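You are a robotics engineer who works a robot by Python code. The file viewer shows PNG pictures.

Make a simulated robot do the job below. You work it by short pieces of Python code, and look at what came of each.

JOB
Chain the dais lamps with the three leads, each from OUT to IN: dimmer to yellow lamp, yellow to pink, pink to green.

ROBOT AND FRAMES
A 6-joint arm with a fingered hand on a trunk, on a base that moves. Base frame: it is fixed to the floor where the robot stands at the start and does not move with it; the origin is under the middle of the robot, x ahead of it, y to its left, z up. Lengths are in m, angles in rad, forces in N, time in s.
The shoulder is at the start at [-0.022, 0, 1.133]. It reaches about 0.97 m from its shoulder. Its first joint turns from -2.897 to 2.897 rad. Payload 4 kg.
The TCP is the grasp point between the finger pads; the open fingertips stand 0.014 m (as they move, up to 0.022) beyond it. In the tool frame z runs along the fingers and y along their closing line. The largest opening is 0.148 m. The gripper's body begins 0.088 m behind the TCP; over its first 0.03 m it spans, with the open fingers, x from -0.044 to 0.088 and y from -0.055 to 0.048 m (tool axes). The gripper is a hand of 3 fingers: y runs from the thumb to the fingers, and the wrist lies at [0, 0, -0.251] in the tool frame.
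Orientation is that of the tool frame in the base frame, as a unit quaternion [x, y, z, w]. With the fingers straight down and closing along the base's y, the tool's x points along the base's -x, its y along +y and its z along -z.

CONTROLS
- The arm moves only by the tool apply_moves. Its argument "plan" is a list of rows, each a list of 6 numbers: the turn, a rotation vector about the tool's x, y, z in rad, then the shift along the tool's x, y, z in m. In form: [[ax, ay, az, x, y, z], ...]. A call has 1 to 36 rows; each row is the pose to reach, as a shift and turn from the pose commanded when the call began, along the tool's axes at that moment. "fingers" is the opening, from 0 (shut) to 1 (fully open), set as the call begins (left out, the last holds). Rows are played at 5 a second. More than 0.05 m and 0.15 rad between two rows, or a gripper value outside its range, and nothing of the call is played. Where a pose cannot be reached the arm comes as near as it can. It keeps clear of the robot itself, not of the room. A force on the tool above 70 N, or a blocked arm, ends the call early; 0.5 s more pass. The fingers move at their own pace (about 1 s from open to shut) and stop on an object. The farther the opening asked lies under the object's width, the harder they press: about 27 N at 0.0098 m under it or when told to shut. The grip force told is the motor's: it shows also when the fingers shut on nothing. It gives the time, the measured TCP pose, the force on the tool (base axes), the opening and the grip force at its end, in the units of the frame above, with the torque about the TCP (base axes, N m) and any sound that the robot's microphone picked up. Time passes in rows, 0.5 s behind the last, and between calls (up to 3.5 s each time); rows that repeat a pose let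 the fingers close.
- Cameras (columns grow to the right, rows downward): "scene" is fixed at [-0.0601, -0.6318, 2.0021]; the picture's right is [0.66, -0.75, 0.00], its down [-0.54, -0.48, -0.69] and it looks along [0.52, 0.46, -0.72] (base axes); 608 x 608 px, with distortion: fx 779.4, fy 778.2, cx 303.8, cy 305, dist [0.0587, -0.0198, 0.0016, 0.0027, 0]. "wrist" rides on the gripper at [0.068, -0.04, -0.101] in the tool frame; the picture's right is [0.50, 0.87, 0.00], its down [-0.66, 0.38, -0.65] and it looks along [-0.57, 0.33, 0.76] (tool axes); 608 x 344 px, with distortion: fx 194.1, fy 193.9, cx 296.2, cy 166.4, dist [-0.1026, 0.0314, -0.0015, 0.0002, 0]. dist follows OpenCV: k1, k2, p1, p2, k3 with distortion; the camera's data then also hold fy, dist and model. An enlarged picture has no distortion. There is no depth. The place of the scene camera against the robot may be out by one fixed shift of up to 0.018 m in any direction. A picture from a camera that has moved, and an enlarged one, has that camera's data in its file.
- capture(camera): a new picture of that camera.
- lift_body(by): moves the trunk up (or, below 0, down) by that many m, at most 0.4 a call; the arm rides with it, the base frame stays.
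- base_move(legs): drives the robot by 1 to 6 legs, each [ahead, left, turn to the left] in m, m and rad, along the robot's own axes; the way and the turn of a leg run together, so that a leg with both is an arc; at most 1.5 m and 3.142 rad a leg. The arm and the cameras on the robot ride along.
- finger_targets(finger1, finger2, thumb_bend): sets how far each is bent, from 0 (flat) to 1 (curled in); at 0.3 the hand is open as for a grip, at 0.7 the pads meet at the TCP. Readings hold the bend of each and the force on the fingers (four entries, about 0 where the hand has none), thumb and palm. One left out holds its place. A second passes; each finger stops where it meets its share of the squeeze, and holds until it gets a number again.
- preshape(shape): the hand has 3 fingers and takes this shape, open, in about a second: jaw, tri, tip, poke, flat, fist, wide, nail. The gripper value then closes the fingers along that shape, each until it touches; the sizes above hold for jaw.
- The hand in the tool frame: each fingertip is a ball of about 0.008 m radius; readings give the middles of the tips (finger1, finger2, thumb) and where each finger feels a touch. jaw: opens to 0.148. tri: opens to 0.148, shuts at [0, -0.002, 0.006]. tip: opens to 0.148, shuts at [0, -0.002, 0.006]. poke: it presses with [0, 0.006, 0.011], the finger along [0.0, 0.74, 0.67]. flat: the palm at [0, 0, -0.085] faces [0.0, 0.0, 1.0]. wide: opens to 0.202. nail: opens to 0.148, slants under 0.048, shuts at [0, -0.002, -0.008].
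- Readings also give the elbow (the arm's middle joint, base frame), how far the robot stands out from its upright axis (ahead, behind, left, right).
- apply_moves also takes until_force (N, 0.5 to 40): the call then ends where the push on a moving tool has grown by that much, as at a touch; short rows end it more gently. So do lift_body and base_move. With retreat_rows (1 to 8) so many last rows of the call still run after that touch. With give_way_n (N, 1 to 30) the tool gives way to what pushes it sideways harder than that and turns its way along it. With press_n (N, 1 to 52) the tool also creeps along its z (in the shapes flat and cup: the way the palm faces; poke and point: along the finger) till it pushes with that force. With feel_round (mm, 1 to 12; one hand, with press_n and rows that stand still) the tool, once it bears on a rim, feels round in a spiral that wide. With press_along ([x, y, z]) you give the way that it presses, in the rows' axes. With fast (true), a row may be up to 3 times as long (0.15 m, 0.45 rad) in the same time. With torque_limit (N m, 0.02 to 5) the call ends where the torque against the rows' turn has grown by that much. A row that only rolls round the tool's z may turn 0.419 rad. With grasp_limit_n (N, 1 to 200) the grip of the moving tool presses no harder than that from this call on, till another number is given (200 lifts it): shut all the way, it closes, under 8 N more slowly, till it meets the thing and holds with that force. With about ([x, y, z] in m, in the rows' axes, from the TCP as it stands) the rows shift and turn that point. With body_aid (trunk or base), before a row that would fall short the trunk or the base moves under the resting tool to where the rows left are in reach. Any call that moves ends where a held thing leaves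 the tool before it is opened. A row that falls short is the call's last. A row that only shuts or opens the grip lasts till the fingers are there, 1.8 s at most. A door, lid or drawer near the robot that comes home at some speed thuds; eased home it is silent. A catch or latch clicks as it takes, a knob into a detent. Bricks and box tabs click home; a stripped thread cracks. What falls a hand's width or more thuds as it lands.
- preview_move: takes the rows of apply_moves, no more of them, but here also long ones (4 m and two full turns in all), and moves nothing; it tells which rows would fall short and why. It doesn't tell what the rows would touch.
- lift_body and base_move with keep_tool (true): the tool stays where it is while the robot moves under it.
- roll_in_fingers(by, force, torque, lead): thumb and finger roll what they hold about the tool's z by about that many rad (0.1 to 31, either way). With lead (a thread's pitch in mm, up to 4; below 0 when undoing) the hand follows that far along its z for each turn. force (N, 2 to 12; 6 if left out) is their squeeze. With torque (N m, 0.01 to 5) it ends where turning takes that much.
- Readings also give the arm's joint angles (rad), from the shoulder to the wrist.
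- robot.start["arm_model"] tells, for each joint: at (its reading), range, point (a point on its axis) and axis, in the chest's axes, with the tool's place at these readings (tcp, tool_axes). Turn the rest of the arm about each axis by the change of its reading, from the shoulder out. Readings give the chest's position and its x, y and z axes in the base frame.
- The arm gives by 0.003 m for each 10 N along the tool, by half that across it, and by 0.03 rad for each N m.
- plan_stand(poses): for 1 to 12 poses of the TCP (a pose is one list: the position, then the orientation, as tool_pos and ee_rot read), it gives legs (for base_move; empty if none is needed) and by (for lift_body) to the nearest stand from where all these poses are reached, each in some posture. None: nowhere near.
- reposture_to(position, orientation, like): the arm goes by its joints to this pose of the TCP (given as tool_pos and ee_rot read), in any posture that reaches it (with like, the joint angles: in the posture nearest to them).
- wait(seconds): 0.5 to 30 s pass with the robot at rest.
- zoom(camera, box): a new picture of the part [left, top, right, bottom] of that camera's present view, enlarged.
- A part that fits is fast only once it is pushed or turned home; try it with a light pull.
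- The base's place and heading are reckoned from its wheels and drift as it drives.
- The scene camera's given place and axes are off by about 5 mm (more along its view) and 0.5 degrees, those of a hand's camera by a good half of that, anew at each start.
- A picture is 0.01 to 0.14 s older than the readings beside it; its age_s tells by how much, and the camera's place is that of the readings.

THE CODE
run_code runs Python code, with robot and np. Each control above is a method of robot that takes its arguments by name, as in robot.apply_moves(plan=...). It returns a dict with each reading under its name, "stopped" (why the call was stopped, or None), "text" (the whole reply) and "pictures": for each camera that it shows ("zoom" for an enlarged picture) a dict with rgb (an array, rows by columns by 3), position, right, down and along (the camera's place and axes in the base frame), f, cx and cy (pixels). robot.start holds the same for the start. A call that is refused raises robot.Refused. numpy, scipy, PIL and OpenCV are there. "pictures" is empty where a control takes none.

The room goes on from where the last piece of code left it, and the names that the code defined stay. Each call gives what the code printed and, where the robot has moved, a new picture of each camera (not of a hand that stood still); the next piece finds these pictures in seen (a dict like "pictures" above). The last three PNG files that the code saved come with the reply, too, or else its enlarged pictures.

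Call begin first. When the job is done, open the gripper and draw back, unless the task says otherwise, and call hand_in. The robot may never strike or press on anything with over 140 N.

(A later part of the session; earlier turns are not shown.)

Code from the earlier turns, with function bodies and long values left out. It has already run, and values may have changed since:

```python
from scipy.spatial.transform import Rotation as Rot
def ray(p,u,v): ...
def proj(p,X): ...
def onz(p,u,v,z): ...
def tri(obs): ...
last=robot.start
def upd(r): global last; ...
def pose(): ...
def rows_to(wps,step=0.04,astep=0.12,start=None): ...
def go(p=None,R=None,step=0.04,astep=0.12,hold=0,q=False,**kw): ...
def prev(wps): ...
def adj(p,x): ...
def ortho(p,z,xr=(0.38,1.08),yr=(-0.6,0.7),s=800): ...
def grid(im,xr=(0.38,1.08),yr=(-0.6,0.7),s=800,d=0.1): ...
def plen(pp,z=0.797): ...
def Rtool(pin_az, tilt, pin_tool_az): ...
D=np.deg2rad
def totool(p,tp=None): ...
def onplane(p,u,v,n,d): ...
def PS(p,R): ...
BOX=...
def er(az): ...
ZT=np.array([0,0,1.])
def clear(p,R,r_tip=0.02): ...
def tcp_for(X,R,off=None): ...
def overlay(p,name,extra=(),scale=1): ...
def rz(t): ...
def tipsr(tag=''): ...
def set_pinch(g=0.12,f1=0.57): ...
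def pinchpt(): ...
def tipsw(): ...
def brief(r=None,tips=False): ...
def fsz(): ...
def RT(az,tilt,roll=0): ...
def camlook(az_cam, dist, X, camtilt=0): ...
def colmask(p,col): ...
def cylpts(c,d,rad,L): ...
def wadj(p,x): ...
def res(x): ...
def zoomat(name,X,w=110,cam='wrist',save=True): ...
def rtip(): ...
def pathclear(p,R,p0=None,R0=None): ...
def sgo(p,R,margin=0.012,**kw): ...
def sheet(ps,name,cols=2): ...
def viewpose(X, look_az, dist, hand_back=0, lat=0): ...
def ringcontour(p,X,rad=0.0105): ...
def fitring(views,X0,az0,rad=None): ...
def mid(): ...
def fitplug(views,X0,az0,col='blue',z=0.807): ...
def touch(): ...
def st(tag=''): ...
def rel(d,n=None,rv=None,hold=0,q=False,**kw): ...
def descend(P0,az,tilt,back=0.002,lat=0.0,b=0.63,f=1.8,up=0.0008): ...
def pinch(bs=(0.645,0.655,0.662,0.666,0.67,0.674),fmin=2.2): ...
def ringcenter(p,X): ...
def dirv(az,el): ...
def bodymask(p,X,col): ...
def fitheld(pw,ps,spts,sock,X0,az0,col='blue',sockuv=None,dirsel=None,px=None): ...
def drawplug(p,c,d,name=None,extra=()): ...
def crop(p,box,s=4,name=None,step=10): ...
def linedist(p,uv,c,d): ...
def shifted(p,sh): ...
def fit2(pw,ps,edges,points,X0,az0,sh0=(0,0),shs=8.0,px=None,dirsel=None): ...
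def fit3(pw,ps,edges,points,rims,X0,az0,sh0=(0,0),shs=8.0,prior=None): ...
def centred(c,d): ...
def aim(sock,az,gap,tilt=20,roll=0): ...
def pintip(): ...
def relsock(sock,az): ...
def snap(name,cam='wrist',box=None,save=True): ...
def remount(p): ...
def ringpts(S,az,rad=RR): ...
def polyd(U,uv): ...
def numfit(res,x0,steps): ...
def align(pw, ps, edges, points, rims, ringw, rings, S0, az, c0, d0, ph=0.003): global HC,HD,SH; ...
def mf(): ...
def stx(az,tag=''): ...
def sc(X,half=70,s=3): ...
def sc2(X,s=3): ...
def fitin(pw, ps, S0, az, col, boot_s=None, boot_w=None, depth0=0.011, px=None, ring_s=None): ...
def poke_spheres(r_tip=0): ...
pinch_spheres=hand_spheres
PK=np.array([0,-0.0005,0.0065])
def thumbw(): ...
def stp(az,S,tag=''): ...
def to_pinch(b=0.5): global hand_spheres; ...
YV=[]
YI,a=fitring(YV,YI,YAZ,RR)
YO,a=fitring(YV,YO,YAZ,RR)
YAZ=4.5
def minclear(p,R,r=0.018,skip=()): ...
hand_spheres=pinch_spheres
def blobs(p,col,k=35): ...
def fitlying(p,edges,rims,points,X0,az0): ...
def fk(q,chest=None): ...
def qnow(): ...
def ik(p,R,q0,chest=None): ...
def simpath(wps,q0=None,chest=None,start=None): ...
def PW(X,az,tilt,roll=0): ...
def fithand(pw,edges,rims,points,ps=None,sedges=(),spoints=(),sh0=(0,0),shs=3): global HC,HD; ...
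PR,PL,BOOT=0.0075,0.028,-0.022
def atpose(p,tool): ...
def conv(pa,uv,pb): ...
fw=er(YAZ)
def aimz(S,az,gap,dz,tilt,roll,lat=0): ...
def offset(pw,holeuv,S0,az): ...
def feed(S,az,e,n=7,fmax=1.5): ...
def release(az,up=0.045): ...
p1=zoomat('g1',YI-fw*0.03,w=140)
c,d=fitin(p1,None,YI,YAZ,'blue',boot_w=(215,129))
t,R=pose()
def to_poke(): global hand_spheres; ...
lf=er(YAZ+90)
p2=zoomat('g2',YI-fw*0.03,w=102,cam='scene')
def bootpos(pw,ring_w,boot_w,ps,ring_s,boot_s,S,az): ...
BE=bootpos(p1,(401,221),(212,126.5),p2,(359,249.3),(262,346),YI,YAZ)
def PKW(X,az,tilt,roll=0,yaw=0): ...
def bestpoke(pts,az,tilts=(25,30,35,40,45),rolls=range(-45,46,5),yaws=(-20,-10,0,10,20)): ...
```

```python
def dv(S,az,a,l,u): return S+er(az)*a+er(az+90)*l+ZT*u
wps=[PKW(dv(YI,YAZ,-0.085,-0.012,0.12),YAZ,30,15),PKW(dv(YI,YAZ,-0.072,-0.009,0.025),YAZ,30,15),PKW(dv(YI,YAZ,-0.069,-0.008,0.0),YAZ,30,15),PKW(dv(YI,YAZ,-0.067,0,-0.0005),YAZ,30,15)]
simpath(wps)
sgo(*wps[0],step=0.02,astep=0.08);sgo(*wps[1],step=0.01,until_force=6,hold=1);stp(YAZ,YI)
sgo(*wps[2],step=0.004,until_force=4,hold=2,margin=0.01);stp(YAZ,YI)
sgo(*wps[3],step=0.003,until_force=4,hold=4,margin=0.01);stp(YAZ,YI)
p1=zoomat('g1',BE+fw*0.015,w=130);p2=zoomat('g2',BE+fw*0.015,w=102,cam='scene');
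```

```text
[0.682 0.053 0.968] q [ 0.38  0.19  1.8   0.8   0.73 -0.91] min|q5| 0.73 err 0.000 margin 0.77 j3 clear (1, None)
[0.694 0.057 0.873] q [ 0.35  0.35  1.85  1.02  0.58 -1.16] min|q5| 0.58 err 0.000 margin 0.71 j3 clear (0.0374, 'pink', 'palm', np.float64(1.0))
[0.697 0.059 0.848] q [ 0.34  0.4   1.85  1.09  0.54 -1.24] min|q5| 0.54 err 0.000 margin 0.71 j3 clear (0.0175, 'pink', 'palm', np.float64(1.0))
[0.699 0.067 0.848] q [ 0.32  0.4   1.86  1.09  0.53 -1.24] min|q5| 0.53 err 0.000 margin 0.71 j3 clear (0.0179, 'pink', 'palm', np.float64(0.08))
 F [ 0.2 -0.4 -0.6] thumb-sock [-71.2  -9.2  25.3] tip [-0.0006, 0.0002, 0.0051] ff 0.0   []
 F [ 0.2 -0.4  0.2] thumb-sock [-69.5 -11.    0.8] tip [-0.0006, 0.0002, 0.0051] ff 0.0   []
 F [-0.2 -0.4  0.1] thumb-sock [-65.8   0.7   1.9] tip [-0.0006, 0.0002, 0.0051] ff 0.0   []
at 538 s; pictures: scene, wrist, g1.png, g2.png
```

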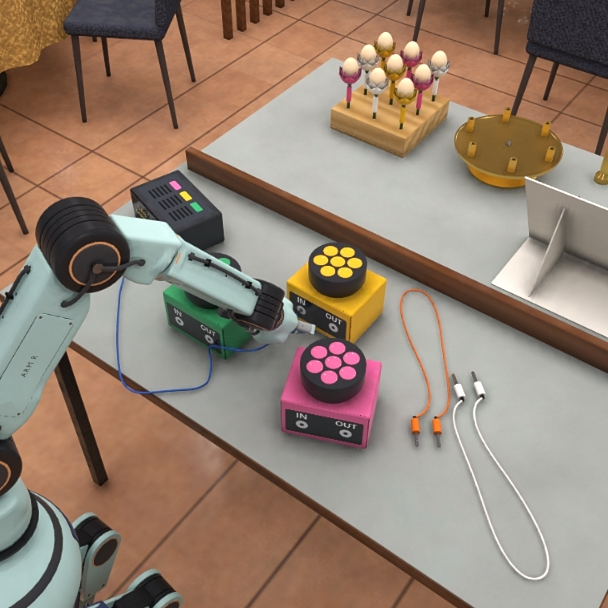

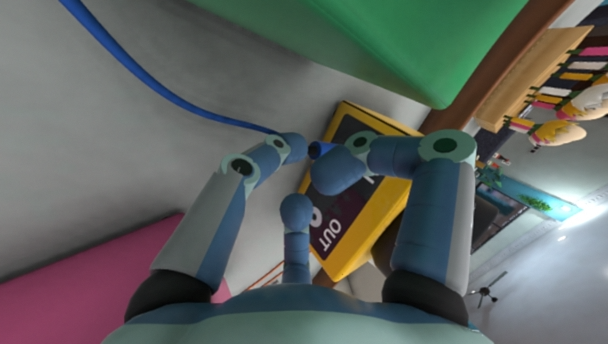

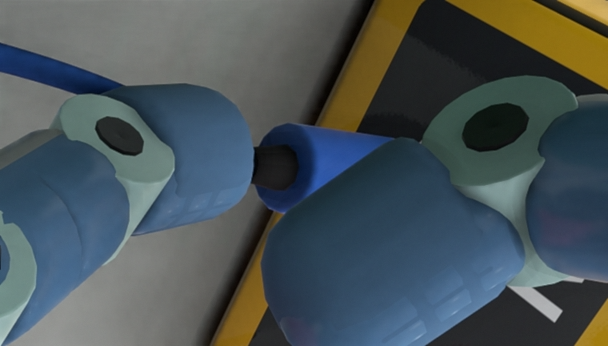

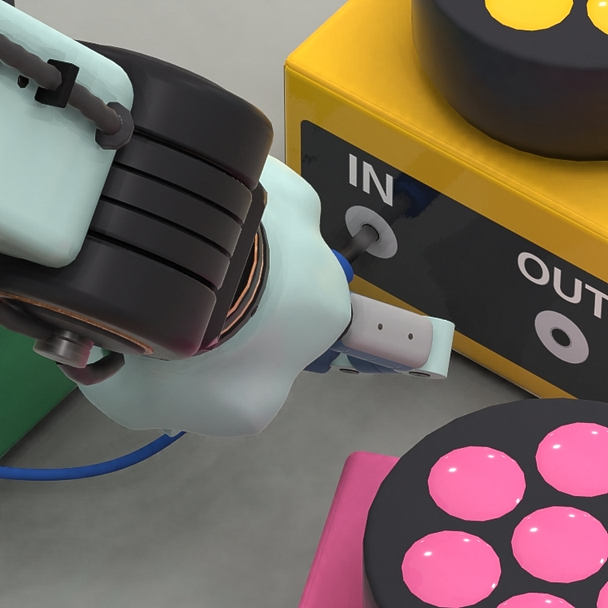

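```python
def refring(X):
    p=snap('r','scene',RB,save=False);return ringcenter(p,X),p
def push(S,az,ref,n=16,step=0.002,fstop=17,mstop=1.2,steer=True):
    global RB
    f=er(az);u,v=proj(snap('r','scene',save=False),(S+ref)/2);RB=[round(u-51),round(v-51),round(u+51),round(v+51)]
    r0,p=refring(ref);ims=[p]
    for i in range(n):
        rel(f*step,n=2,hold=4,q=True,until_force=12);r1,p=refring(ref);mv=np.linalg.norm(r1-r0)/2.3;stp(az,S,'%d moved %.1f'%(i,mv));ims.append(p)
        if mf()@f<-fstop or last['stopped'] or mv>mstop: break
    return ims
rel(-ZT*0.0015,n=1,hold=1,q=True)
ims=push(YI,YAZ,YO,n=10,step=0.0025)
zoomat('g1',BE+fw*0.02,w=130);sheet([ims[0],ims[-1]],'g.png')
```

```text
0 moved 0.0 F [-0.2 -0.2 -0.2] thumb-sock [-63.7   0.1  -1.3] tip [-0.0006, 0.0002, 0.0051] ff 0.0   []
1 moved 0.0 F [-0.7 -0.3  0.1] thumb-sock [-61.5   0.7  -0.5] tip [-0.0006, 0.0002, 0.0051] ff 0.7 [-, -, [0.0003, 0.0057, 0.0098]]  []
2 moved 0.0 F [-3.8 -0.5  0.1] thumb-sock [-60.9   1.1  -1.6] tip [-0.0007, -0.0008, 0.0062] ff 3.0 [-, -, [-0.0001, 0.0053, 0.0087]]  []
3 moved 0.0 F [-3.   0.  -0.4] thumb-sock [-55.9   0.4   0.5] tip [-0.0006, 0.001, 0.0061] ff 2.1 [-, -, [0.0001, 0.0065, 0.0093]]  []
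4 moved 0.0 F [-4.2 -0.8 -0.1] thumb-sock [-56.5   1.   -2.2] tip [-0.0008, -0.0018, 0.0054] ff 3.3 [-, -, [0.0004, 0.005, 0.0092]]  []
5 moved 0.0 F [-6.4 -0.5  0.2] thumb-sock [-53.6   0.9  -1.2] tip [-0.0001, 0.0002, 0.0057] ff 5.5 [-, -, [0.0006, 0.0059, 0.0092]]  []
6 moved 0.0 F [-9.3 -0.8 -0.1] thumb-sock [-53.8   0.6  -0.1] tip [0.0004, -0.0012, 0.0056] ff 8.3 [-, -, [0.0002, 0.0034, 0.0086]]  []
7 moved 0.0 F [-12.3  -0.9   0.5] thumb-sock [-49.9   0.1  -0.8] tip [0.0001, 0.0001, 0.0058] ff 8.4 [-, -, [0.0003, 0.0051, 0.0074]]  []
8 moved 0.0 F [-10.2  -0.5  -1.2] thumb-sock [-45.9   1.8  -0.5] tip [0.0002, 0.0004, 0.0059] ff 8.4 [-, -, [0.0012, 0.0048, 0.0091]]  []
9 moved 0.0 F [-9.4 -0.5 -1.1] thumb-sock [-43.3   1.    0.8] tip [0.0, 0.0003, 0.0052] ff 7.3 [-, -, [-0.0002, 0.0049, 0.0086]]  []
at 553 s; pictures: scene, wrist, g1.png, g.png
```

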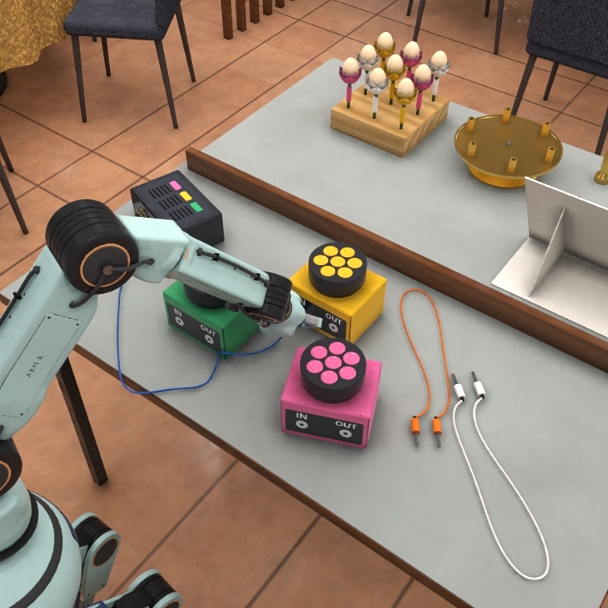

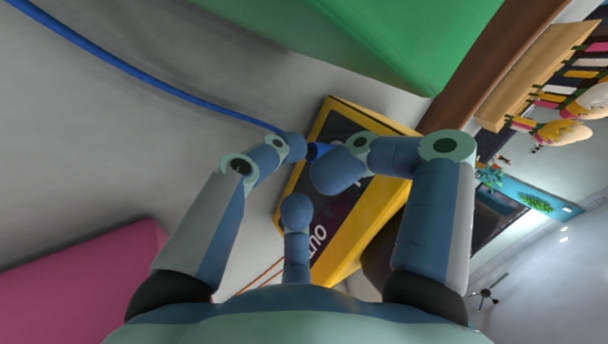

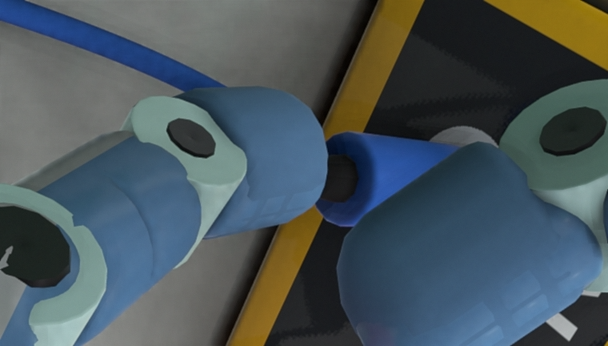

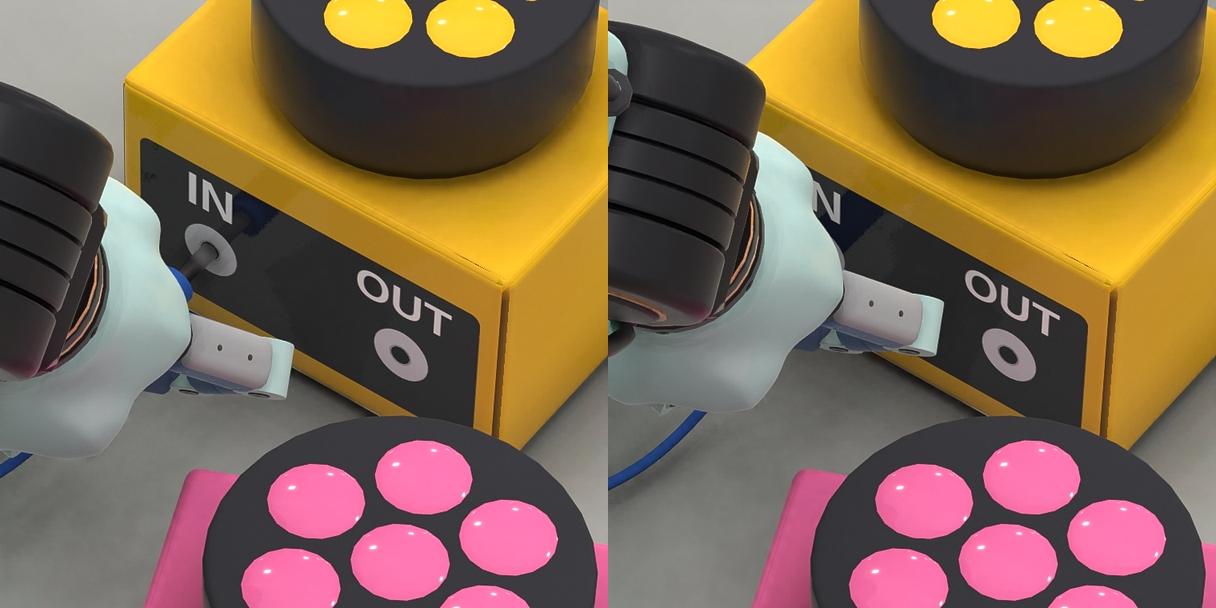

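```python
ims=push(YI,YAZ,YO,n=7,step=0.0012,fstop=13.5,mstop=0.5)
rel(-fw*0.016,n=5,hold=1,q=True);stp(YAZ,YI)
t,R=pose();sgo(t+ZT*0.06,R,step=0.01);sgo([0.68,0.055,1.02],R,step=0.02)
p2=zoomat('g2',YI-fw*0.02,w=102,cam='scene');p1=zoomat('g1',YI-fw*0.02,w=102)
```

```text
0 moved 0.0 F [-9.6 -0.8 -0.6] thumb-sock [-43.9   0.7  -0.8] tip [0.0, 0.0003, 0.0052] ff 7.6 [-, -, [-0.0002, 0.0049, 0.009]]  []
1 moved 0.0 F [-9.  -0.5 -0.4] thumb-sock [-42.2   1.5  -0.5] tip [0.0, 0.0003, 0.0052] ff 7.1 [-, -, [-0.0005, 0.0048, 0.0085]]  []
2 moved 0.0 F [-10.2  -1.4  -0.2] thumb-sock [-42.1   1.5  -0.1] tip [0.0, 0.0003, 0.0052] ff 9.1 [-, -, [-0.0005, 0.005, 0.0087]]  []
3 moved 0.0 F [-11.9  -2.   -0.7] thumb-sock [-41.5   1.1  -0.2] tip [0.0, 0.0003, 0.0052] ff 10.4 [-, -, [-0.0003, 0.0042, 0.0087]]  []
4 moved 0.0 F [-13.9  -0.7   0.1] thumb-sock [-41.4   0.8  -0.4] tip [0.0, 0.0003, 0.0052] ff 12.8 [-, -, [0.0001, 0.004, 0.009]]  []
 F [-0.7  0.2 -0.2] thumb-sock [-50.    0.1   1.3] tip [0.0001, 0.0028, 0.0052] ff 0.0   []
at 565 s; pictures: scene, wrist, g2.png, g1.png
```

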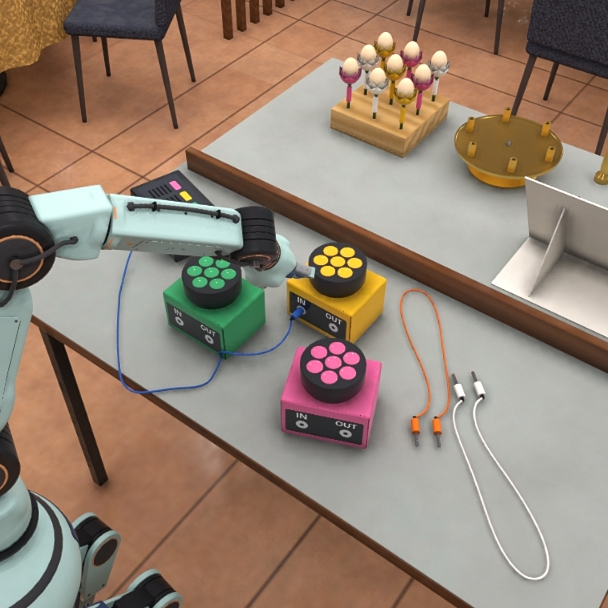

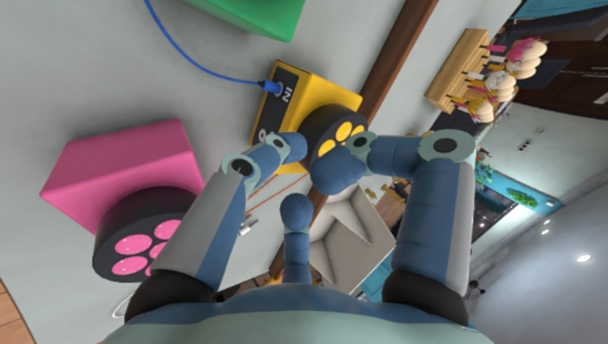

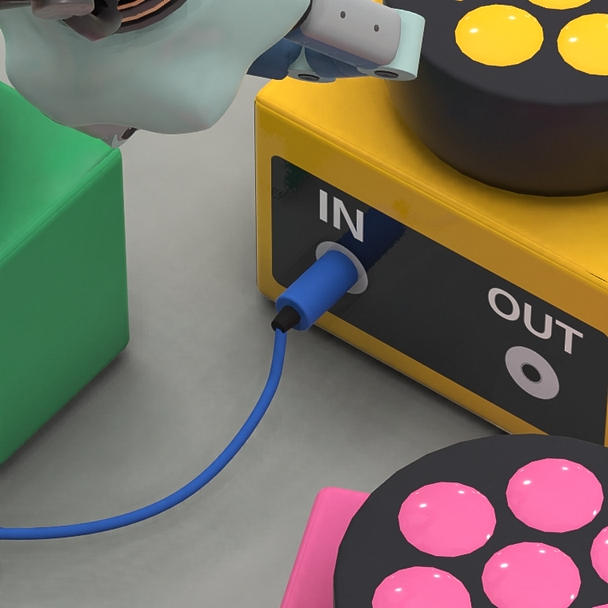

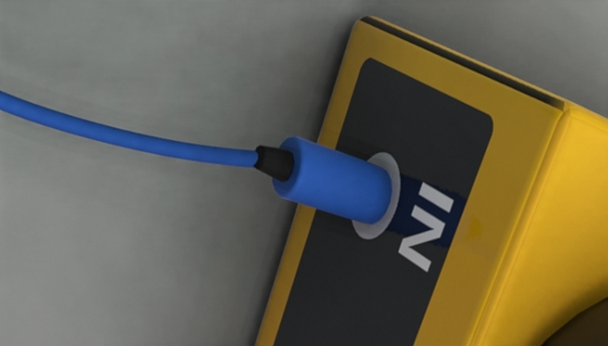

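```python
Sx=snap('s','scene',save=False)
for z in(0.75,0.85,0.95): print('torso edge',z,onz(Sx,55,545,z),onz(Sx,48,510,z))
print(last['stands out'],last['chest position'])
OA=np.array([0.718,-0.2556,0.8075]);OB=np.array([0.7438,-0.2845,0.8075]);PI=np.array([0.555,-0.1138,0.843]);PO=np.array([0.5944,-0.1829,0.843]);PAZ=29.5
ch0=(np.array(last['chest position']),np.array(last['chest axes']).T);b0=np.array(last['robot x, y, heading'][:2])
def chest_at(bx,by,yaw=0):
    Rz=Rot.from_rotvec(ZT*D(yaw)).as_matrix();return (np.r_[bx,by,0]+Rz@(ch0[0]-np.r_[b0,0]),Rz@ch0[1])
hand_spheres=pinch_spheres
for b in[(0.2,0.0),(0.22,0.04)]:
    print('base',b);ch=chest_at(*b);st0=PW([0.65,-0.1,1.03],0,15);q0,e=ik(*st0,np.array([0.2,0.2,1.8,0,0.8,0.0]),ch)
    simpath([PW([0.70,-0.26,1.02],-80,15),PW(OA+ZT*0.15,-143,15),PW(OA+ZT*0.003,-143,15),PW(OB+ZT*0.003,-143,15),PW(OB+ZT*0.2,-143,15),PW([0.72,-0.1,1.02],-60,15),PW([0.72,0.0,1.0],4.5,17,-25),PW(YO-er(4.5)*0.05,4.5,17,-25),PW([0.6,0.0,1.02],20,17),PW(PI-er(PAZ)*0.07+ZT*0.1,PAZ,20),PW(PI-er(PAZ)*0.06,PAZ,20),PW(PI-er(PAZ)*0.06,PAZ,35)],q0,ch,st0)
hand_spheres=poke_spheres
```

```text
torso edge 0.75 [0.1404 0.078  0.75  ] [0.1717 0.1414 0.75  ]
torso edge 0.85 [0.124  0.0208 0.85  ] [0.1528 0.0791 0.85  ]
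torso edge 0.95 [ 0.1076 -0.0365  0.95  ] [0.1339 0.0169 0.95  ]
[0.554, 0.315, 0.352, 0.26] [0.0818, 0.1503, 1.0119]
base (0.2, 0.0)
[ 0.698 -0.25   1.024] q [ 0.39  0.32  1.32 -0.16  1.19  1.07] min|q5| 0.93 err 0.000 margin 0.82 j5 clear (1, None)
[ 0.726 -0.25   0.961] q [ 0.37  0.66  0.9  -0.15  1.54  2.15] min|q5| 1.21 err 0.000 margin 0.47 j5 clear (1, None)
[ 0.726 -0.25   0.814] q [ 0.35  0.78  1.1  -0.16  1.23  2.22] min|q5| 1.23 err 0.000 margin 0.78 j5 clear (0.0018, 'table', 'f1', np.float64(1.0))
[ 0.752 -0.279  0.814] q [ 0.38  0.91  0.84 -0.15  1.35  2.17] min|q5| 1.28 err 0.000 margin 0.66 j5 clear (0.0018, 'table', 'f1', np.float64(0.08))
[ 0.752 -0.279  1.011] q [ 0.4   0.94  0.21 -0.16  1.93  2.05] min|q5| 1.40 err 0.004 margin 0.08 j5 clear (0.0182, 'table', 'f1', np.float64(0.08))
[ 0.715 -0.092  1.024] q [ 0.09  0.21  1.48 -0.22  1.12  1.05] min|q5| 1.12 err 0.000 margin 0.89 j5 clear (1, None)
[0.71  0.001 1.003] q [-0.21  0.13  1.74 -0.64  0.92  0.42] min|q5| 0.92 err 0.000 margin 0.82 j3 clear (1, None)
[ 0.715 -0.009  0.846] q [-0.18  0.36  1.9  -0.92  0.62  0.78] min|q5| 0.62 err 0.000 margin 0.67 j3 clear (0.0127, 'green', 'cam', np.float64(1.0))
[ 0.591 -0.003  1.023] q [ 0.11 -0.2   2.04  0.2   0.86 -0.56] min|q5| 0.56 err 0.000 margin 0.53 j3 clear (0.0066, 'pink', 'th', np.float64(0.17))
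[ 0.485 -0.153  0.946] q [ 0.76 -0.16  2.3   0.64  0.85 -1.69] min|q5| 0.82 err 0.000 margin 0.26 j3 clear (0.0315, 'pink', 'f2', np.float64(0.58))
[ 0.494 -0.148  0.846] q [ 0.69  0.07  2.4   0.91  0.57 -1.98] min|q5| 0.57 err 0.000 margin 0.16 j3 clear (0.0344, 'table', 'f1', np.float64(1.0))
[ 0.494 -0.148  0.843] q [ 0.86  0.15  2.48  1.34  0.77 -2.54] min|q5| 0.62 err 0.000 margin 0.09 j3 clear (0.0344, 'table', 'f1', np.float64(0.08))
base (0.22, 0.04)
[ 0.698 -0.25   1.024] q [ 0.48  0.32  1.33 -0.13  1.16  0.98] min|q5| 0.93 err 0.000 margin 0.85 j5 clear (1, None)
[ 0.726 -0.25   0.961] q [ 0.44  0.65  0.93 -0.15  1.51  2.08] min|q5| 1.19 err 0.000 margin 0.50 j5 clear (1, None)
[ 0.726 -0.25   0.814] q [ 0.42  0.78  1.12 -0.16  1.2   2.15] min|q5| 1.20 err 0.000 margin 0.81 j5 clear (0.0018, 'table', 'f1', np.float64(1.0))
[ 0.752 -0.279  0.814] q [ 0.44  0.9   0.87 -0.15  1.32  2.1 ] min|q5| 1.25 err 0.000 margin 0.69 j5 clear (0.0018, 'table', 'f1', np.float64(0.08))
[ 0.752 -0.279  1.011] q [ 0.47  0.95  0.21 -0.16  1.92  1.99] min|q5| 1.37 err 0.002 margin 0.09 j5 clear (0.0182, 'table', 'f1', np.float64(0.08))
[ 0.715 -0.092  1.024] q [ 0.18  0.17  1.54 -0.19  1.08  0.95] min|q5| 1.08 err 0.000 margin 0.93 j5 clear (1, None)
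[0.71  0.001 1.003] q [-0.13  0.06  1.83 -0.63  0.85  0.35] min|q5| 0.85 err 0.000 margin 0.73 j3 clear (1, None)
[ 0.715 -0.009  0.846] q [-0.09  0.31  1.99 -0.97  0.54  0.77] min|q5| 0.54 err 0.000 margin 0.58 j3 clear (0.0127, 'green', 'cam', np.float64(1.0))
[ 0.591 -0.003  1.023] q [ 0.25 -0.24  2.07  0.28  0.88 -0.74] min|q5| 0.49 err 0.000 margin 0.49 j3 clear (0.0066, 'pink', 'th', np.float64(0.17))
[ 0.485 -0.153  0.946] q [ 0.9  -0.11  2.27  0.65  0.91 -1.82] min|q5| 0.87 err 0.000 margin 0.30 j3 clear (0.0315, 'pink', 'f2', np.float64(0.58))
[ 0.494 -0.148  0.846] q [ 0.82  0.11  2.37  0.89  0.64 -2.08] min|q5| 0.64 err 0.000 margin 0.19 j3 clear (0.0344, 'table', 'f1', np.float64(1.0))
[ 0.494 -0.148  0.843] q [ 0.99  0.2   2.42  1.24  0.83 -2.56] min|q5| 0.69 err 0.000 margin 0.14 j3 clear (0.0344, 'table', 'f1', np.float64(0.08))
at 565 s; pictures: none, as the robot has not moved
```

```python
sgo([0.66,0.03,1.03],RT(0,15),hold=4)
w=snap('w',save=False);pc=np.array([0.654,-0.017,0.895]);zA=zoomat('zA',pc,w=160,save=False);overlay(zA,'zA.png',[pc],1)
bestpoke([dv(YO,YAZ,-0.068,0,0),dv(YO,YAZ,-0.042,0,0)],YAZ,tilts=(10,15,20,25,30,35,40),rolls=range(-60,1,5),yaws=(-30,-20,-10,0))
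for tilt,roll,yaw in[(15,-30,0),(20,-30,0),(20,-35,0),(20,-25,-10),(25,-25,-15)]:
    print(tilt,roll,yaw,clear(*PKW(dv(YO,YAZ,-0.067,0,0),YAZ,tilt,roll,yaw)),clear(*PKW(dv(YO,YAZ,-0.042,0,0),YAZ,tilt,roll,yaw)))
```

```text
10 [((0.0057, 'pink', 'th'), -25, 0), ((0.0031, 'pink', 'th'), -20, 0), ((0.0027, 'green', 'cam'), -30, 0)]
15 [((0.005, 'pink', 'th'), -30, 0), ((0.0025, 'pink', 'th'), -25, 0), ((0.0016, 'green', 'cam'), -35, 0)]
20 [((0.0055, 'yellow', 'f1'), -20, -10), ((0.0043, 'pink', 'th'), -15, -10), ((0.0042, 'yellow', 'f1'), 0, -20)]
25 [((0.0059, 'pink', 'th'), 0, -20), ((0.0052, 'yellow', 'f1'), -5, -20), ((0.005, 'pink', 'th'), -20, -10)]
30 [((0.008, 'pink', 'th'), -5, -20), ((0.0072, 'yellow', 'f1'), -10, -20), ((0.0048, 'pink', 'f2'), 0, -20)]
35 [((0.0064, 'pink', 'f2'), -5, -20), ((0.0054, 'green', 'cam'), -10, -20), ((0.0043, 'pink', 'th'), -30, -10)]
40 [((0.0048, 'green', 'cam'), -10, -20), ((0.0034, 'pink', 'th'), -40, -10), ((0.0029, 'pink', 'f2'), -5, -20)]
15 -30 0 {'table': (0.034, 'th'), 'green': (0.0055, 'cam'), 'yellow': (0.0379, 'f1'), 'pink': (0.0054, 'th')} {'table': (0.034, 'th'), 'green': (0.0058, 'cam'), 'yellow': (0.0129, 'f1'), 'pink': (0.0239, 'th')}
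20 -30 0 {'table': (0.0341, 'th'), 'green': (0.0087, 'cam'), 'pink': (0.0022, 'th')} {'table': (0.0341, 'th'), 'green': (0.009, 'cam'), 'yellow': (0.0186, 'f1'), 'pink': (0.0204, 'th')}
20 -35 0 {'table': (0.0341, 'th'), 'green': (0.0053, 'cam'), 'pink': (0.0044, 'th')} {'table': (0.0341, 'th'), 'green': (0.0055, 'cam'), 'yellow': (0.0186, 'f1'), 'pink': (0.0214, 'th')}
20 -25 -10 {'table': (0.0341, 'th'), 'green': (0.001, 'cam'), 'yellow': (0.0299, 'f1'), 'pink': (0.0095, 'th')} {'table': (0.0341, 'th'), 'green': (0.0013, 'cam'), 'yellow': (0.0049, 'f1'), 'pink': (0.0262, 'th')}
25 -25 -15 {'table': (0.0341, 'th'), 'green': (-0.0028, 'cam'), 'yellow': (0.0289, 'f1'), 'pink': (0.0121, 'th')} {'table': (0.0341, 'th'), 'green': (-0.0025, 'cam'), 'yellow': (0.0039, 'f1'), 'pink': (0.0273, 'th')}
at 567 s; pictures: scene, wrist, zA.png
```

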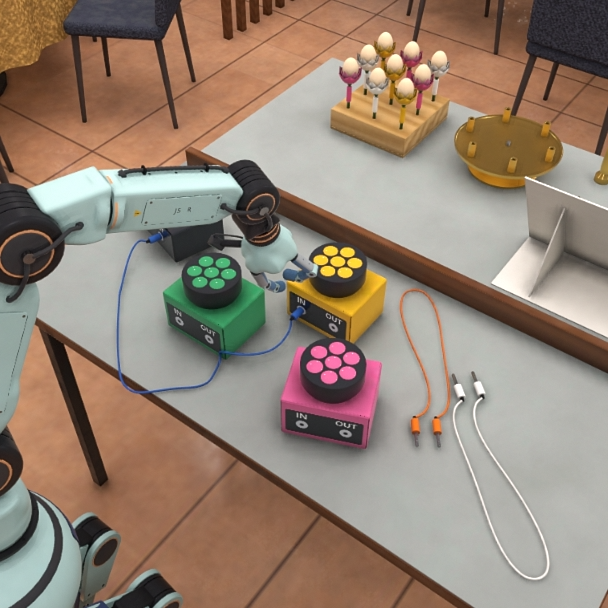

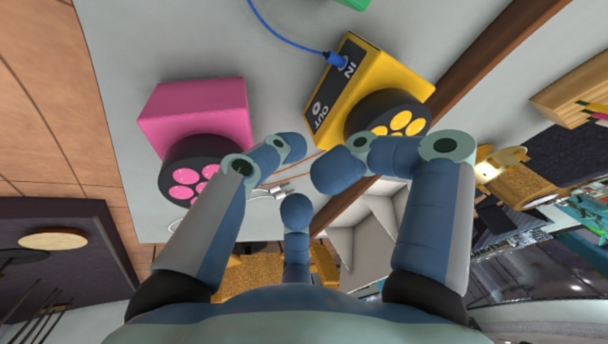

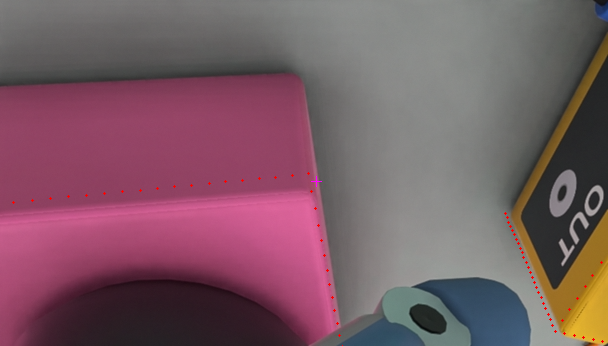

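```python
s3=zoomat('s3',(pc+YO)/2,w=102,cam='scene');s3s=shifted(s3,ringcenter(s3,YO)-proj(s3,YO))
print('bottom corner',onz(zA,299,73,0.803))
for z in(0.89,0.895,0.90): print(z,onz(zA,313,192,z),onz(zA,0,216,z))
y1=YV[1];print('yellow face corners',[ (lambda X:np.round([(X-YO)@er(YAZ+90),X[2]],4))(onplane(y1,*uv,er(YAZ),YO@er(YAZ))) for uv in[(1195-608,88),(1,80)]])
y0=YV[0];print([ (lambda X:np.round([(X-YO)@er(YAZ+90),X[2]],4))(onplane(y0,*uv,er(YAZ),YO@er(YAZ))) for uv in[(77,195),(280,338),(600,215),(42,345)]])
overlay(s3s,'s3.png',[pc],1)
```

```text
bottom corner [ 0.653  -0.0196  0.803 ]
0.89 [ 0.6558 -0.0241  0.89  ] [ 0.5663 -0.071   0.89  ]
0.895 [ 0.6545 -0.0214  0.895 ] [ 0.567  -0.0673  0.895 ]
0.9 [ 0.6532 -0.0187  0.9   ] [ 0.5677 -0.0635  0.9   ]
yellow face corners [array([0.1162, 0.8096]), array([-0.0372,  0.809 ])]
[array([-0.035 ,  0.8085]), array([0.0371, 0.9056]), array([0.1108, 0.9017]), array([-0.0348,  0.8758])]
at 567 s; pictures: s3.png
```

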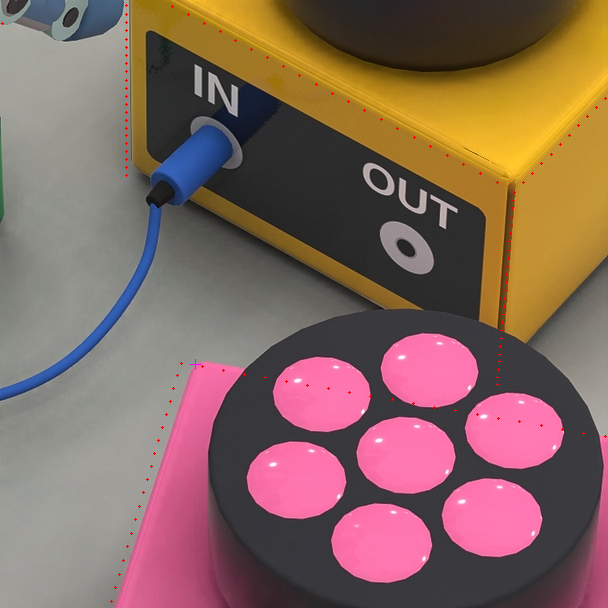

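```python
BOX['pink'].update(c=[0.578,-0.1474],az=28.2,w=0.157,d=0.127,top=0.90)
for k in('green','yellow'): BOX[k].update(w=0.157,d=0.127,top=0.90)
sgo([0.62,0.03,1.06],RT(0,15));to_pinch()
r=upd(robot.base_move(legs=[[0.06,-0.117,0.0]]));brief(r);print(r['robot x, y, heading'],r['stands out'])
sgo([0.70,-0.24,1.03],RT(-75,15));print(qnow())
sgo([0.745,-0.255,0.95],RT(-143,12),hold=4);print(qnow())
p=zoomat('g1',(OA+OB)/2,w=180)
```

```text
pinch shape [0.5, 0.5, 0.98] [(0.0448, 0.0053), (0.0441, 0.0064), (-0.028, -0.039)] [0.0, 0.0, 0.0, 0.1, 0.1, 0.0] w 0.0442 gf 0.0
t 576.0 pos [0.6803, -0.0862, 1.0574] F [0.4, 0.3, 0.5] T [0.0, 0.0, -0.01] w 0.0441 gf 0.0
[0.2081, 0.0301, 0.001] [0.51, 0.315, 0.352, 0.26]
[ 0.44   0.312  1.319 -0.131  1.171  0.932]
[ 0.426  0.735  0.791 -0.106  1.534  2.084]
at 582 s; pictures: scene, wrist, g1.png
```

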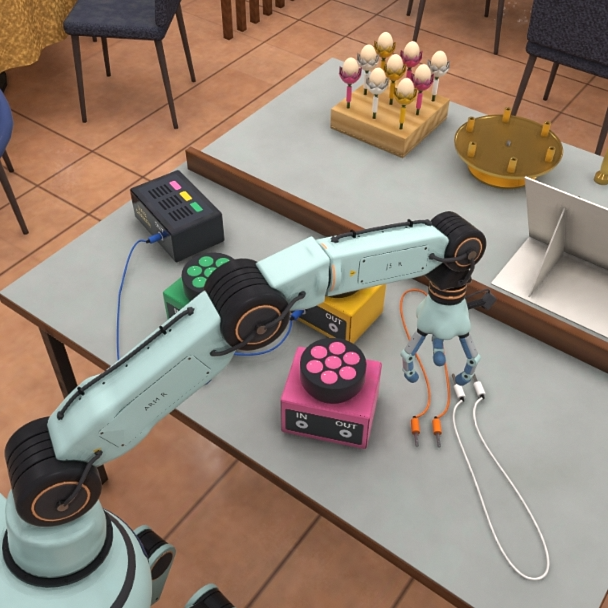

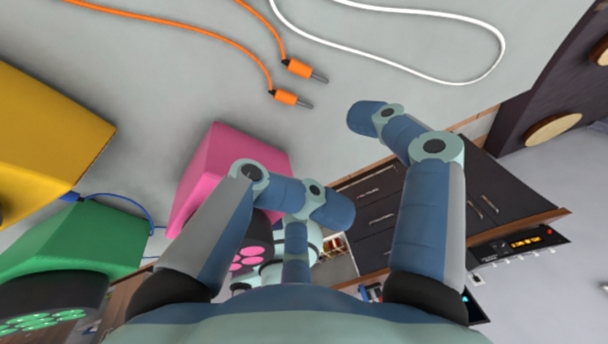

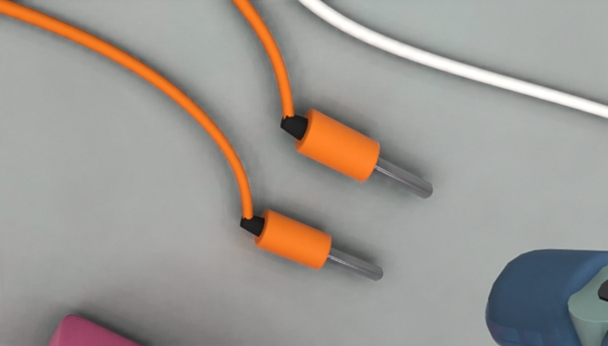

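```python
OA,AAZ=fitplug([p],OA,-143,'orange',0.8075);OB,BAZ=fitplug([p],OB,-143,'orange',0.8075)
sgo(*PW(OA+ZT*0.065,AAZ,17),step=0.02,hold=4)
p=zoomat('g0',(OA*2+OB)/3,w=170,save=False)
OA,AAZ=fitplug([p],OA,AAZ,'orange',0.8075);drawplug(p,OA,er(AAZ),'g0.png')
print(clear(*PW(OA,AAZ,17),0.022))
descend(OA,AAZ,17,back=0.003,lat=0.0,b=0.632,up=0.001)
zoomat('g1',mid(),w=140);
```

```text
plug [   0.7108   -0.256  -138.7426] rms px 2.57
plug [   0.7362   -0.2859 -138.7556] rms px 2.31
plug [   0.7103   -0.2556 -139.649 ] rms px 4.02
{'table': (-0.0008, 'f1'), 'pink': (0.0256, 'f2')}
err [-0.0024 -0.0009  0.    ]
  STOP: stopped in row 11: the force on the tool changed by as much as was asked; the commanded po
touch t 590.8 z 0.8127 F [-0.6, -0.7, 0.6] tips [[0.0182, 0.0101, 0.0058], [-0.0178, 0.0104, 0.0051]] ff [0.1, 0.4, 0.1] [-, [-0.0182, 0.0059, 0.0148], -] stopped in row 11: the force on the tool changed by as much 
up t 592.4 z 0.814 F [-0.4, 0.1, -0.7] tips [[0.0182, 0.0101, 0.0058], [-0.0187, 0.0102, 0.0061]] ff [0.0, 0.0, 0.0]  
[[ 0.7228 -0.2709  0.8114]
 [ 0.6988 -0.2429  0.8112]] G [ 0.7126 -0.2537  0.8075]
at 592 s; pictures: scene, wrist, g0.png, g1.png
```

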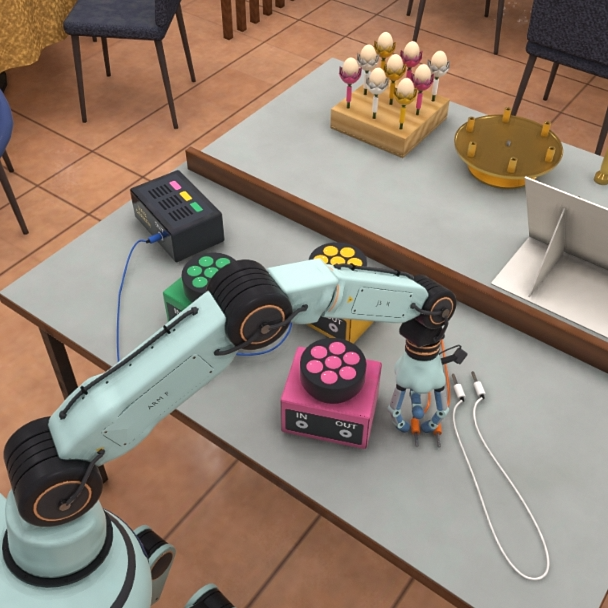

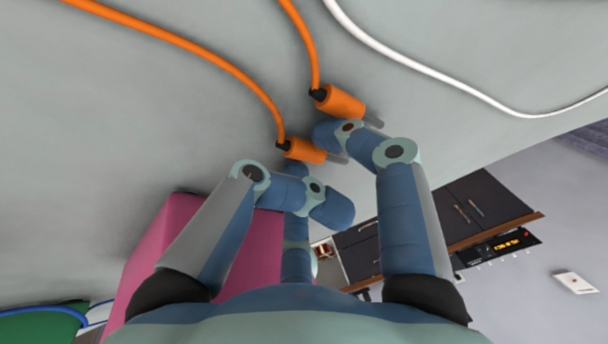

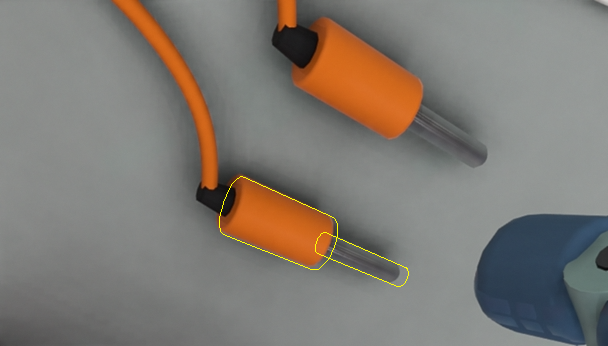

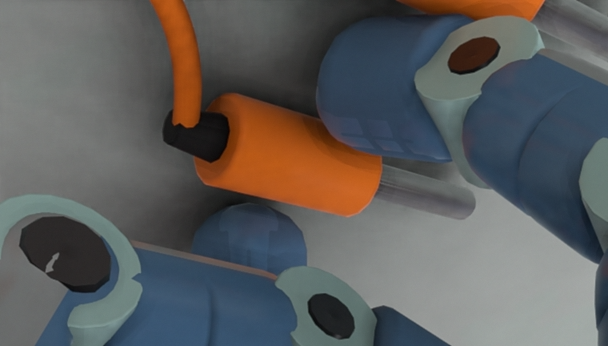

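```python
bq=pinch(bs=(0.644,0.652,0.657,0.661,0.665,0.669,0.673))
gs=[zoomat('g1',mid(),w=140,save=False)]
rel(ZT*0.012,n=6,hold=2,q=True);st('lift')
rel(ZT*0.03,n=6,hold=3,q=True);st('lift')
gs.append(zoomat('g1',mid(),w=140,save=False));sheet(gs,'g.png')
```

```text
0.644 t 593.2 z 0.814 F [-0.7, -1.5, -0.2] tips [[0.0166, 0.01, 0.006], [-0.0158, 0.0087, 0.006]] ff [0.0, 0.0, 0.0]  
0.652 t 594.2 z 0.814 F [0.7, 0.6, 0.2] tips [[0.0158, 0.0091, 0.0059], [-0.0148, 0.0092, 0.0057]] ff [0.0, 0.0, 0.1]  
0.657 t 595.2 z 0.814 F [0.7, 0.6, -1.1] tips [[0.0158, 0.0091, 0.0059], [-0.0148, 0.0092, 0.0057]] ff [0.0, 0.0, 0.0]  
0.661 t 596.3 z 0.8142 F [-0.5, 0.5, 1.1] tips [[0.014, 0.0084, 0.0061], [-0.0128, 0.0085, 0.0058]] ff [3.3, 2.2, 0.0] [[0.0089, 0.0061, 0.0104], [-0.0069, 0.0072, 0.0078], -] 
0.665 t 597.5 z 0.8158 F [0.6, -0.9, 3.3] tips [[0.0138, 0.0076, 0.0084], [-0.0127, 0.0069, 0.0049]] ff [5.4, 2.0, 0.1] [[0.0118, 0.0046, 0.0142], [-0.0067, 0.0077, 0.0083], -] 
0.669 t 598.9 z 0.8139 F [-0.1, 1.1, 2.3] tips [[0.0091, 0.0054, 0.0047], [-0.0189, 0.0054, 0.006]] ff [1.4, 2.7, 0.1] [[0.0019, 0.0052, 0.0069], [-0.0115, 0.0046, 0.0077], -] 
0.673 t 600.2 z 0.814 F [0.0, 0.6, 2.7] tips [[0.0132, 0.0129, 0.0079], [-0.0123, 0.0113, 0.0069]] ff [5.0, 5.4, 0.0] [[0.0087, 0.0119, 0.0107], [-0.0078, 0.0115, 0.0082], -] 
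  STOP: stopped in row 6: the held thing left the tool; the commanded pose is now the measured one
lift t 602.0 z 0.8227 F [0.1, -0.9, 1.6] tips [[0.0019, 0.013, 0.0054], [-0.0162, 0.0231, 0.0089]] ff [1.2, 0.0, 0.0] [[0.0016, 0.0099, 0.014], -, -] stopped in row 6: the held thing left the tool; the commande
lift t 603.9 z 0.8512 F [0.7, -0.3, -0.3] tips [[0.002, 0.0112, 0.0048], [-0.0162, 0.0231, 0.0089]] ff [0.1, 0.1, 0.1]
at 604 s; pictures: scene, wrist, g.png
```

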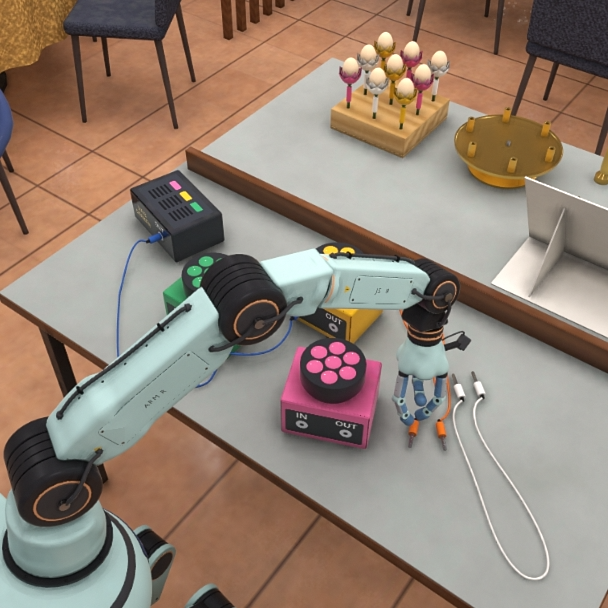

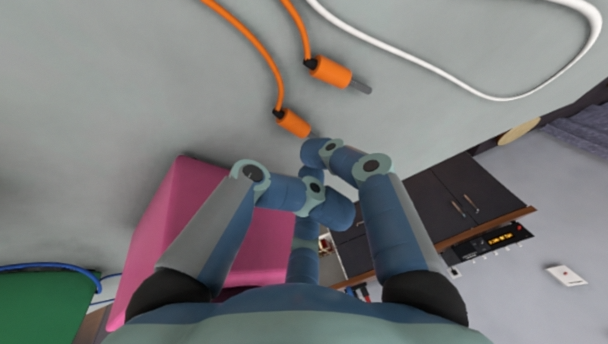

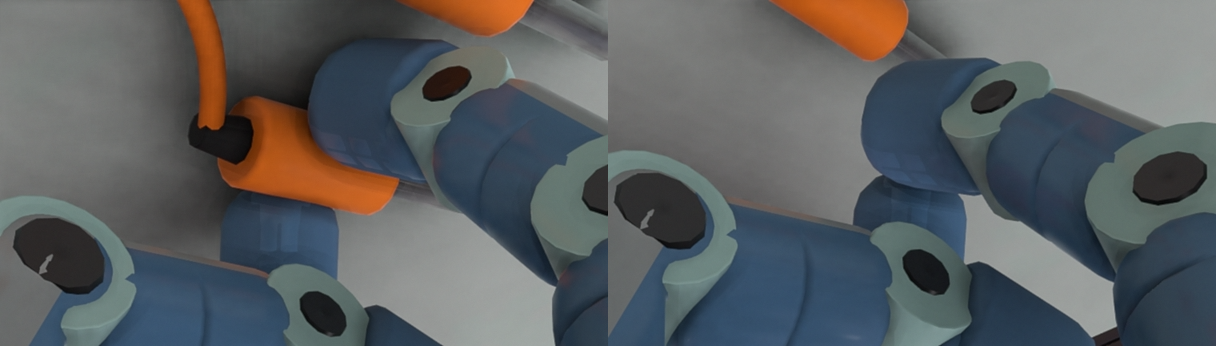

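```python
robot.finger_targets(finger1=0.5,finger2=0.5);rel(ZT*0.03,hold=4,q=True);tipsr()
p=zoomat('g0',(OA*2+OB)/3+er(AAZ)*0.008,w=180,save=False)
print([(c.round(),onz(p,*c,0.8075)) for c,px in blobs(p,'orange')])
OA,AAZ=fitplug([p],OA,AAZ-10,'orange',0.8075);OB,BAZ=fitplug([p],OB+[0,-0.008,0],BAZ,'orange',0.8075);drawplug(drawplug(p,OA,er(AAZ))|{k:v for k,v in p.items() if k!='rgb'},OB,er(BAZ),'g0.png');
```

```text
[0.5, 0.5, 1.0] [(0.0449, 0.0063), (0.0444, 0.0058), (-0.0279, -0.0378)] [0.1, 0.0, 0.0, 0.0, 0.1, 0.0] w 0.0437 gf 0.0
[(array([364.,  63.]), array([ 0.7361, -0.2951,  0.8075])), (array([264., 224.]), array([ 0.7057, -0.2558,  0.8075]))]
plug [   0.7049   -0.2558 -154.0713] rms px 4.54
plug [   0.7356   -0.295  -135.1383] rms px 3.75
at 607 s; pictures: scene, wrist, g0.png
```

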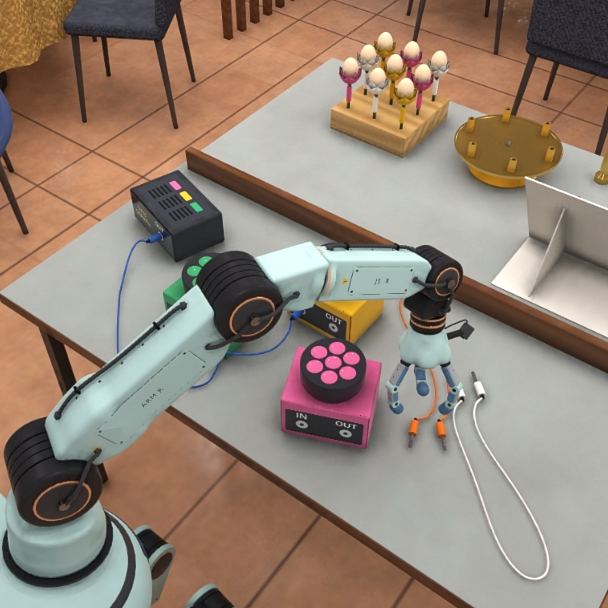

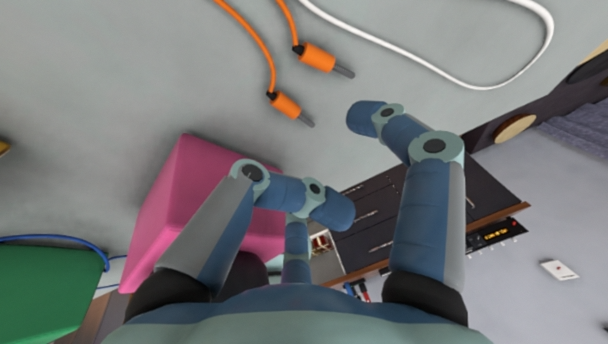

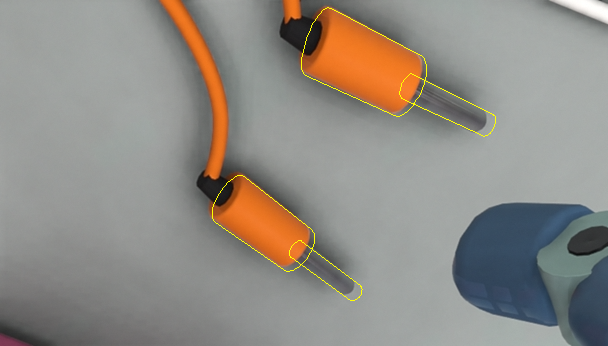

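```python
print(clear(*PW(OA,AAZ,17),0.022));simpath([PW(OA+ZT*0.03,AAZ,17),PW(OA+ZT*0.003,AAZ,17)])
descend(OA,AAZ,17,back=0.0035,lat=0.0,b=0.632,up=0.0014)
bq=pinch(bs=(0.646,0.655,0.661,0.665,0.669),fmin=1.2)
zoomat('g1',mid(),w=140);
```

```text
{'table': (-0.0008, 'f1'), 'pink': (0.0218, 'f2')}
[ 0.714 -0.252  0.841] q [ 0.41  0.78  1.04 -0.15  1.34  2.33] min|q5| 1.34 err 0.000 margin 0.67 j5 clear (0.0147, 'pink', 'f2', np.float64(1.0))
[ 0.714 -0.252  0.814] q [ 0.41  0.81  1.05 -0.15  1.29  2.34] min|q5| 1.29 err 0.000 margin 0.66 j6 clear (0.0056, 'table', 'f2', np.float64(1.0))
err [ 0.0003 -0.0003  0.    ]
  STOP: stopped in row 12: the force on the tool changed by as much as was asked; the commanded po
touch t 615.2 z 0.8131 F [0.0, 0.8, 0.9] tips [[0.0187, 0.0116, 0.0056], [-0.0185, 0.0119, 0.0074]] ff [0.1, 0.1, 0.0]  stopped in row 12: the force on the tool changed by as much 
up t 616.9 z 0.8142 F [-0.7, -0.7, -0.8] tips [[0.0187, 0.0116, 0.0056], [-0.0181, 0.0106, 0.0067]] ff [0.0, 0.0, 0.0]  
[[ 0.7143 -0.2717  0.8122]
 [ 0.6987 -0.2384  0.811 ]] G [ 0.708  -0.2543  0.8075]
0.646 t 617.9 z 0.8142 F [-0.5, -1.8, 0.0] tips [[0.0167, 0.0089, 0.0055], [-0.0169, 0.0099, 0.0056]] ff [0.0, 0.0, 0.0]  
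0.655 t 618.7 z 0.8142 F [0.1, 1.3, 0.4] tips [[0.0145, 0.0089, 0.0056], [-0.0146, 0.0085, 0.0055]] ff [0.0, 0.0, 0.0]  
0.661 t 619.9 z 0.8136 F [-0.4, 0.0, 1.8] tips [[0.0132, 0.0068, 0.0077], [-0.013, 0.0074, 0.0062]] ff [2.3, 2.2, 0.0] [[0.0062, 0.0073, 0.008], [-0.0074, 0.0067, 0.0078], -]
at 620 s; pictures: scene, wrist, g1.png
```

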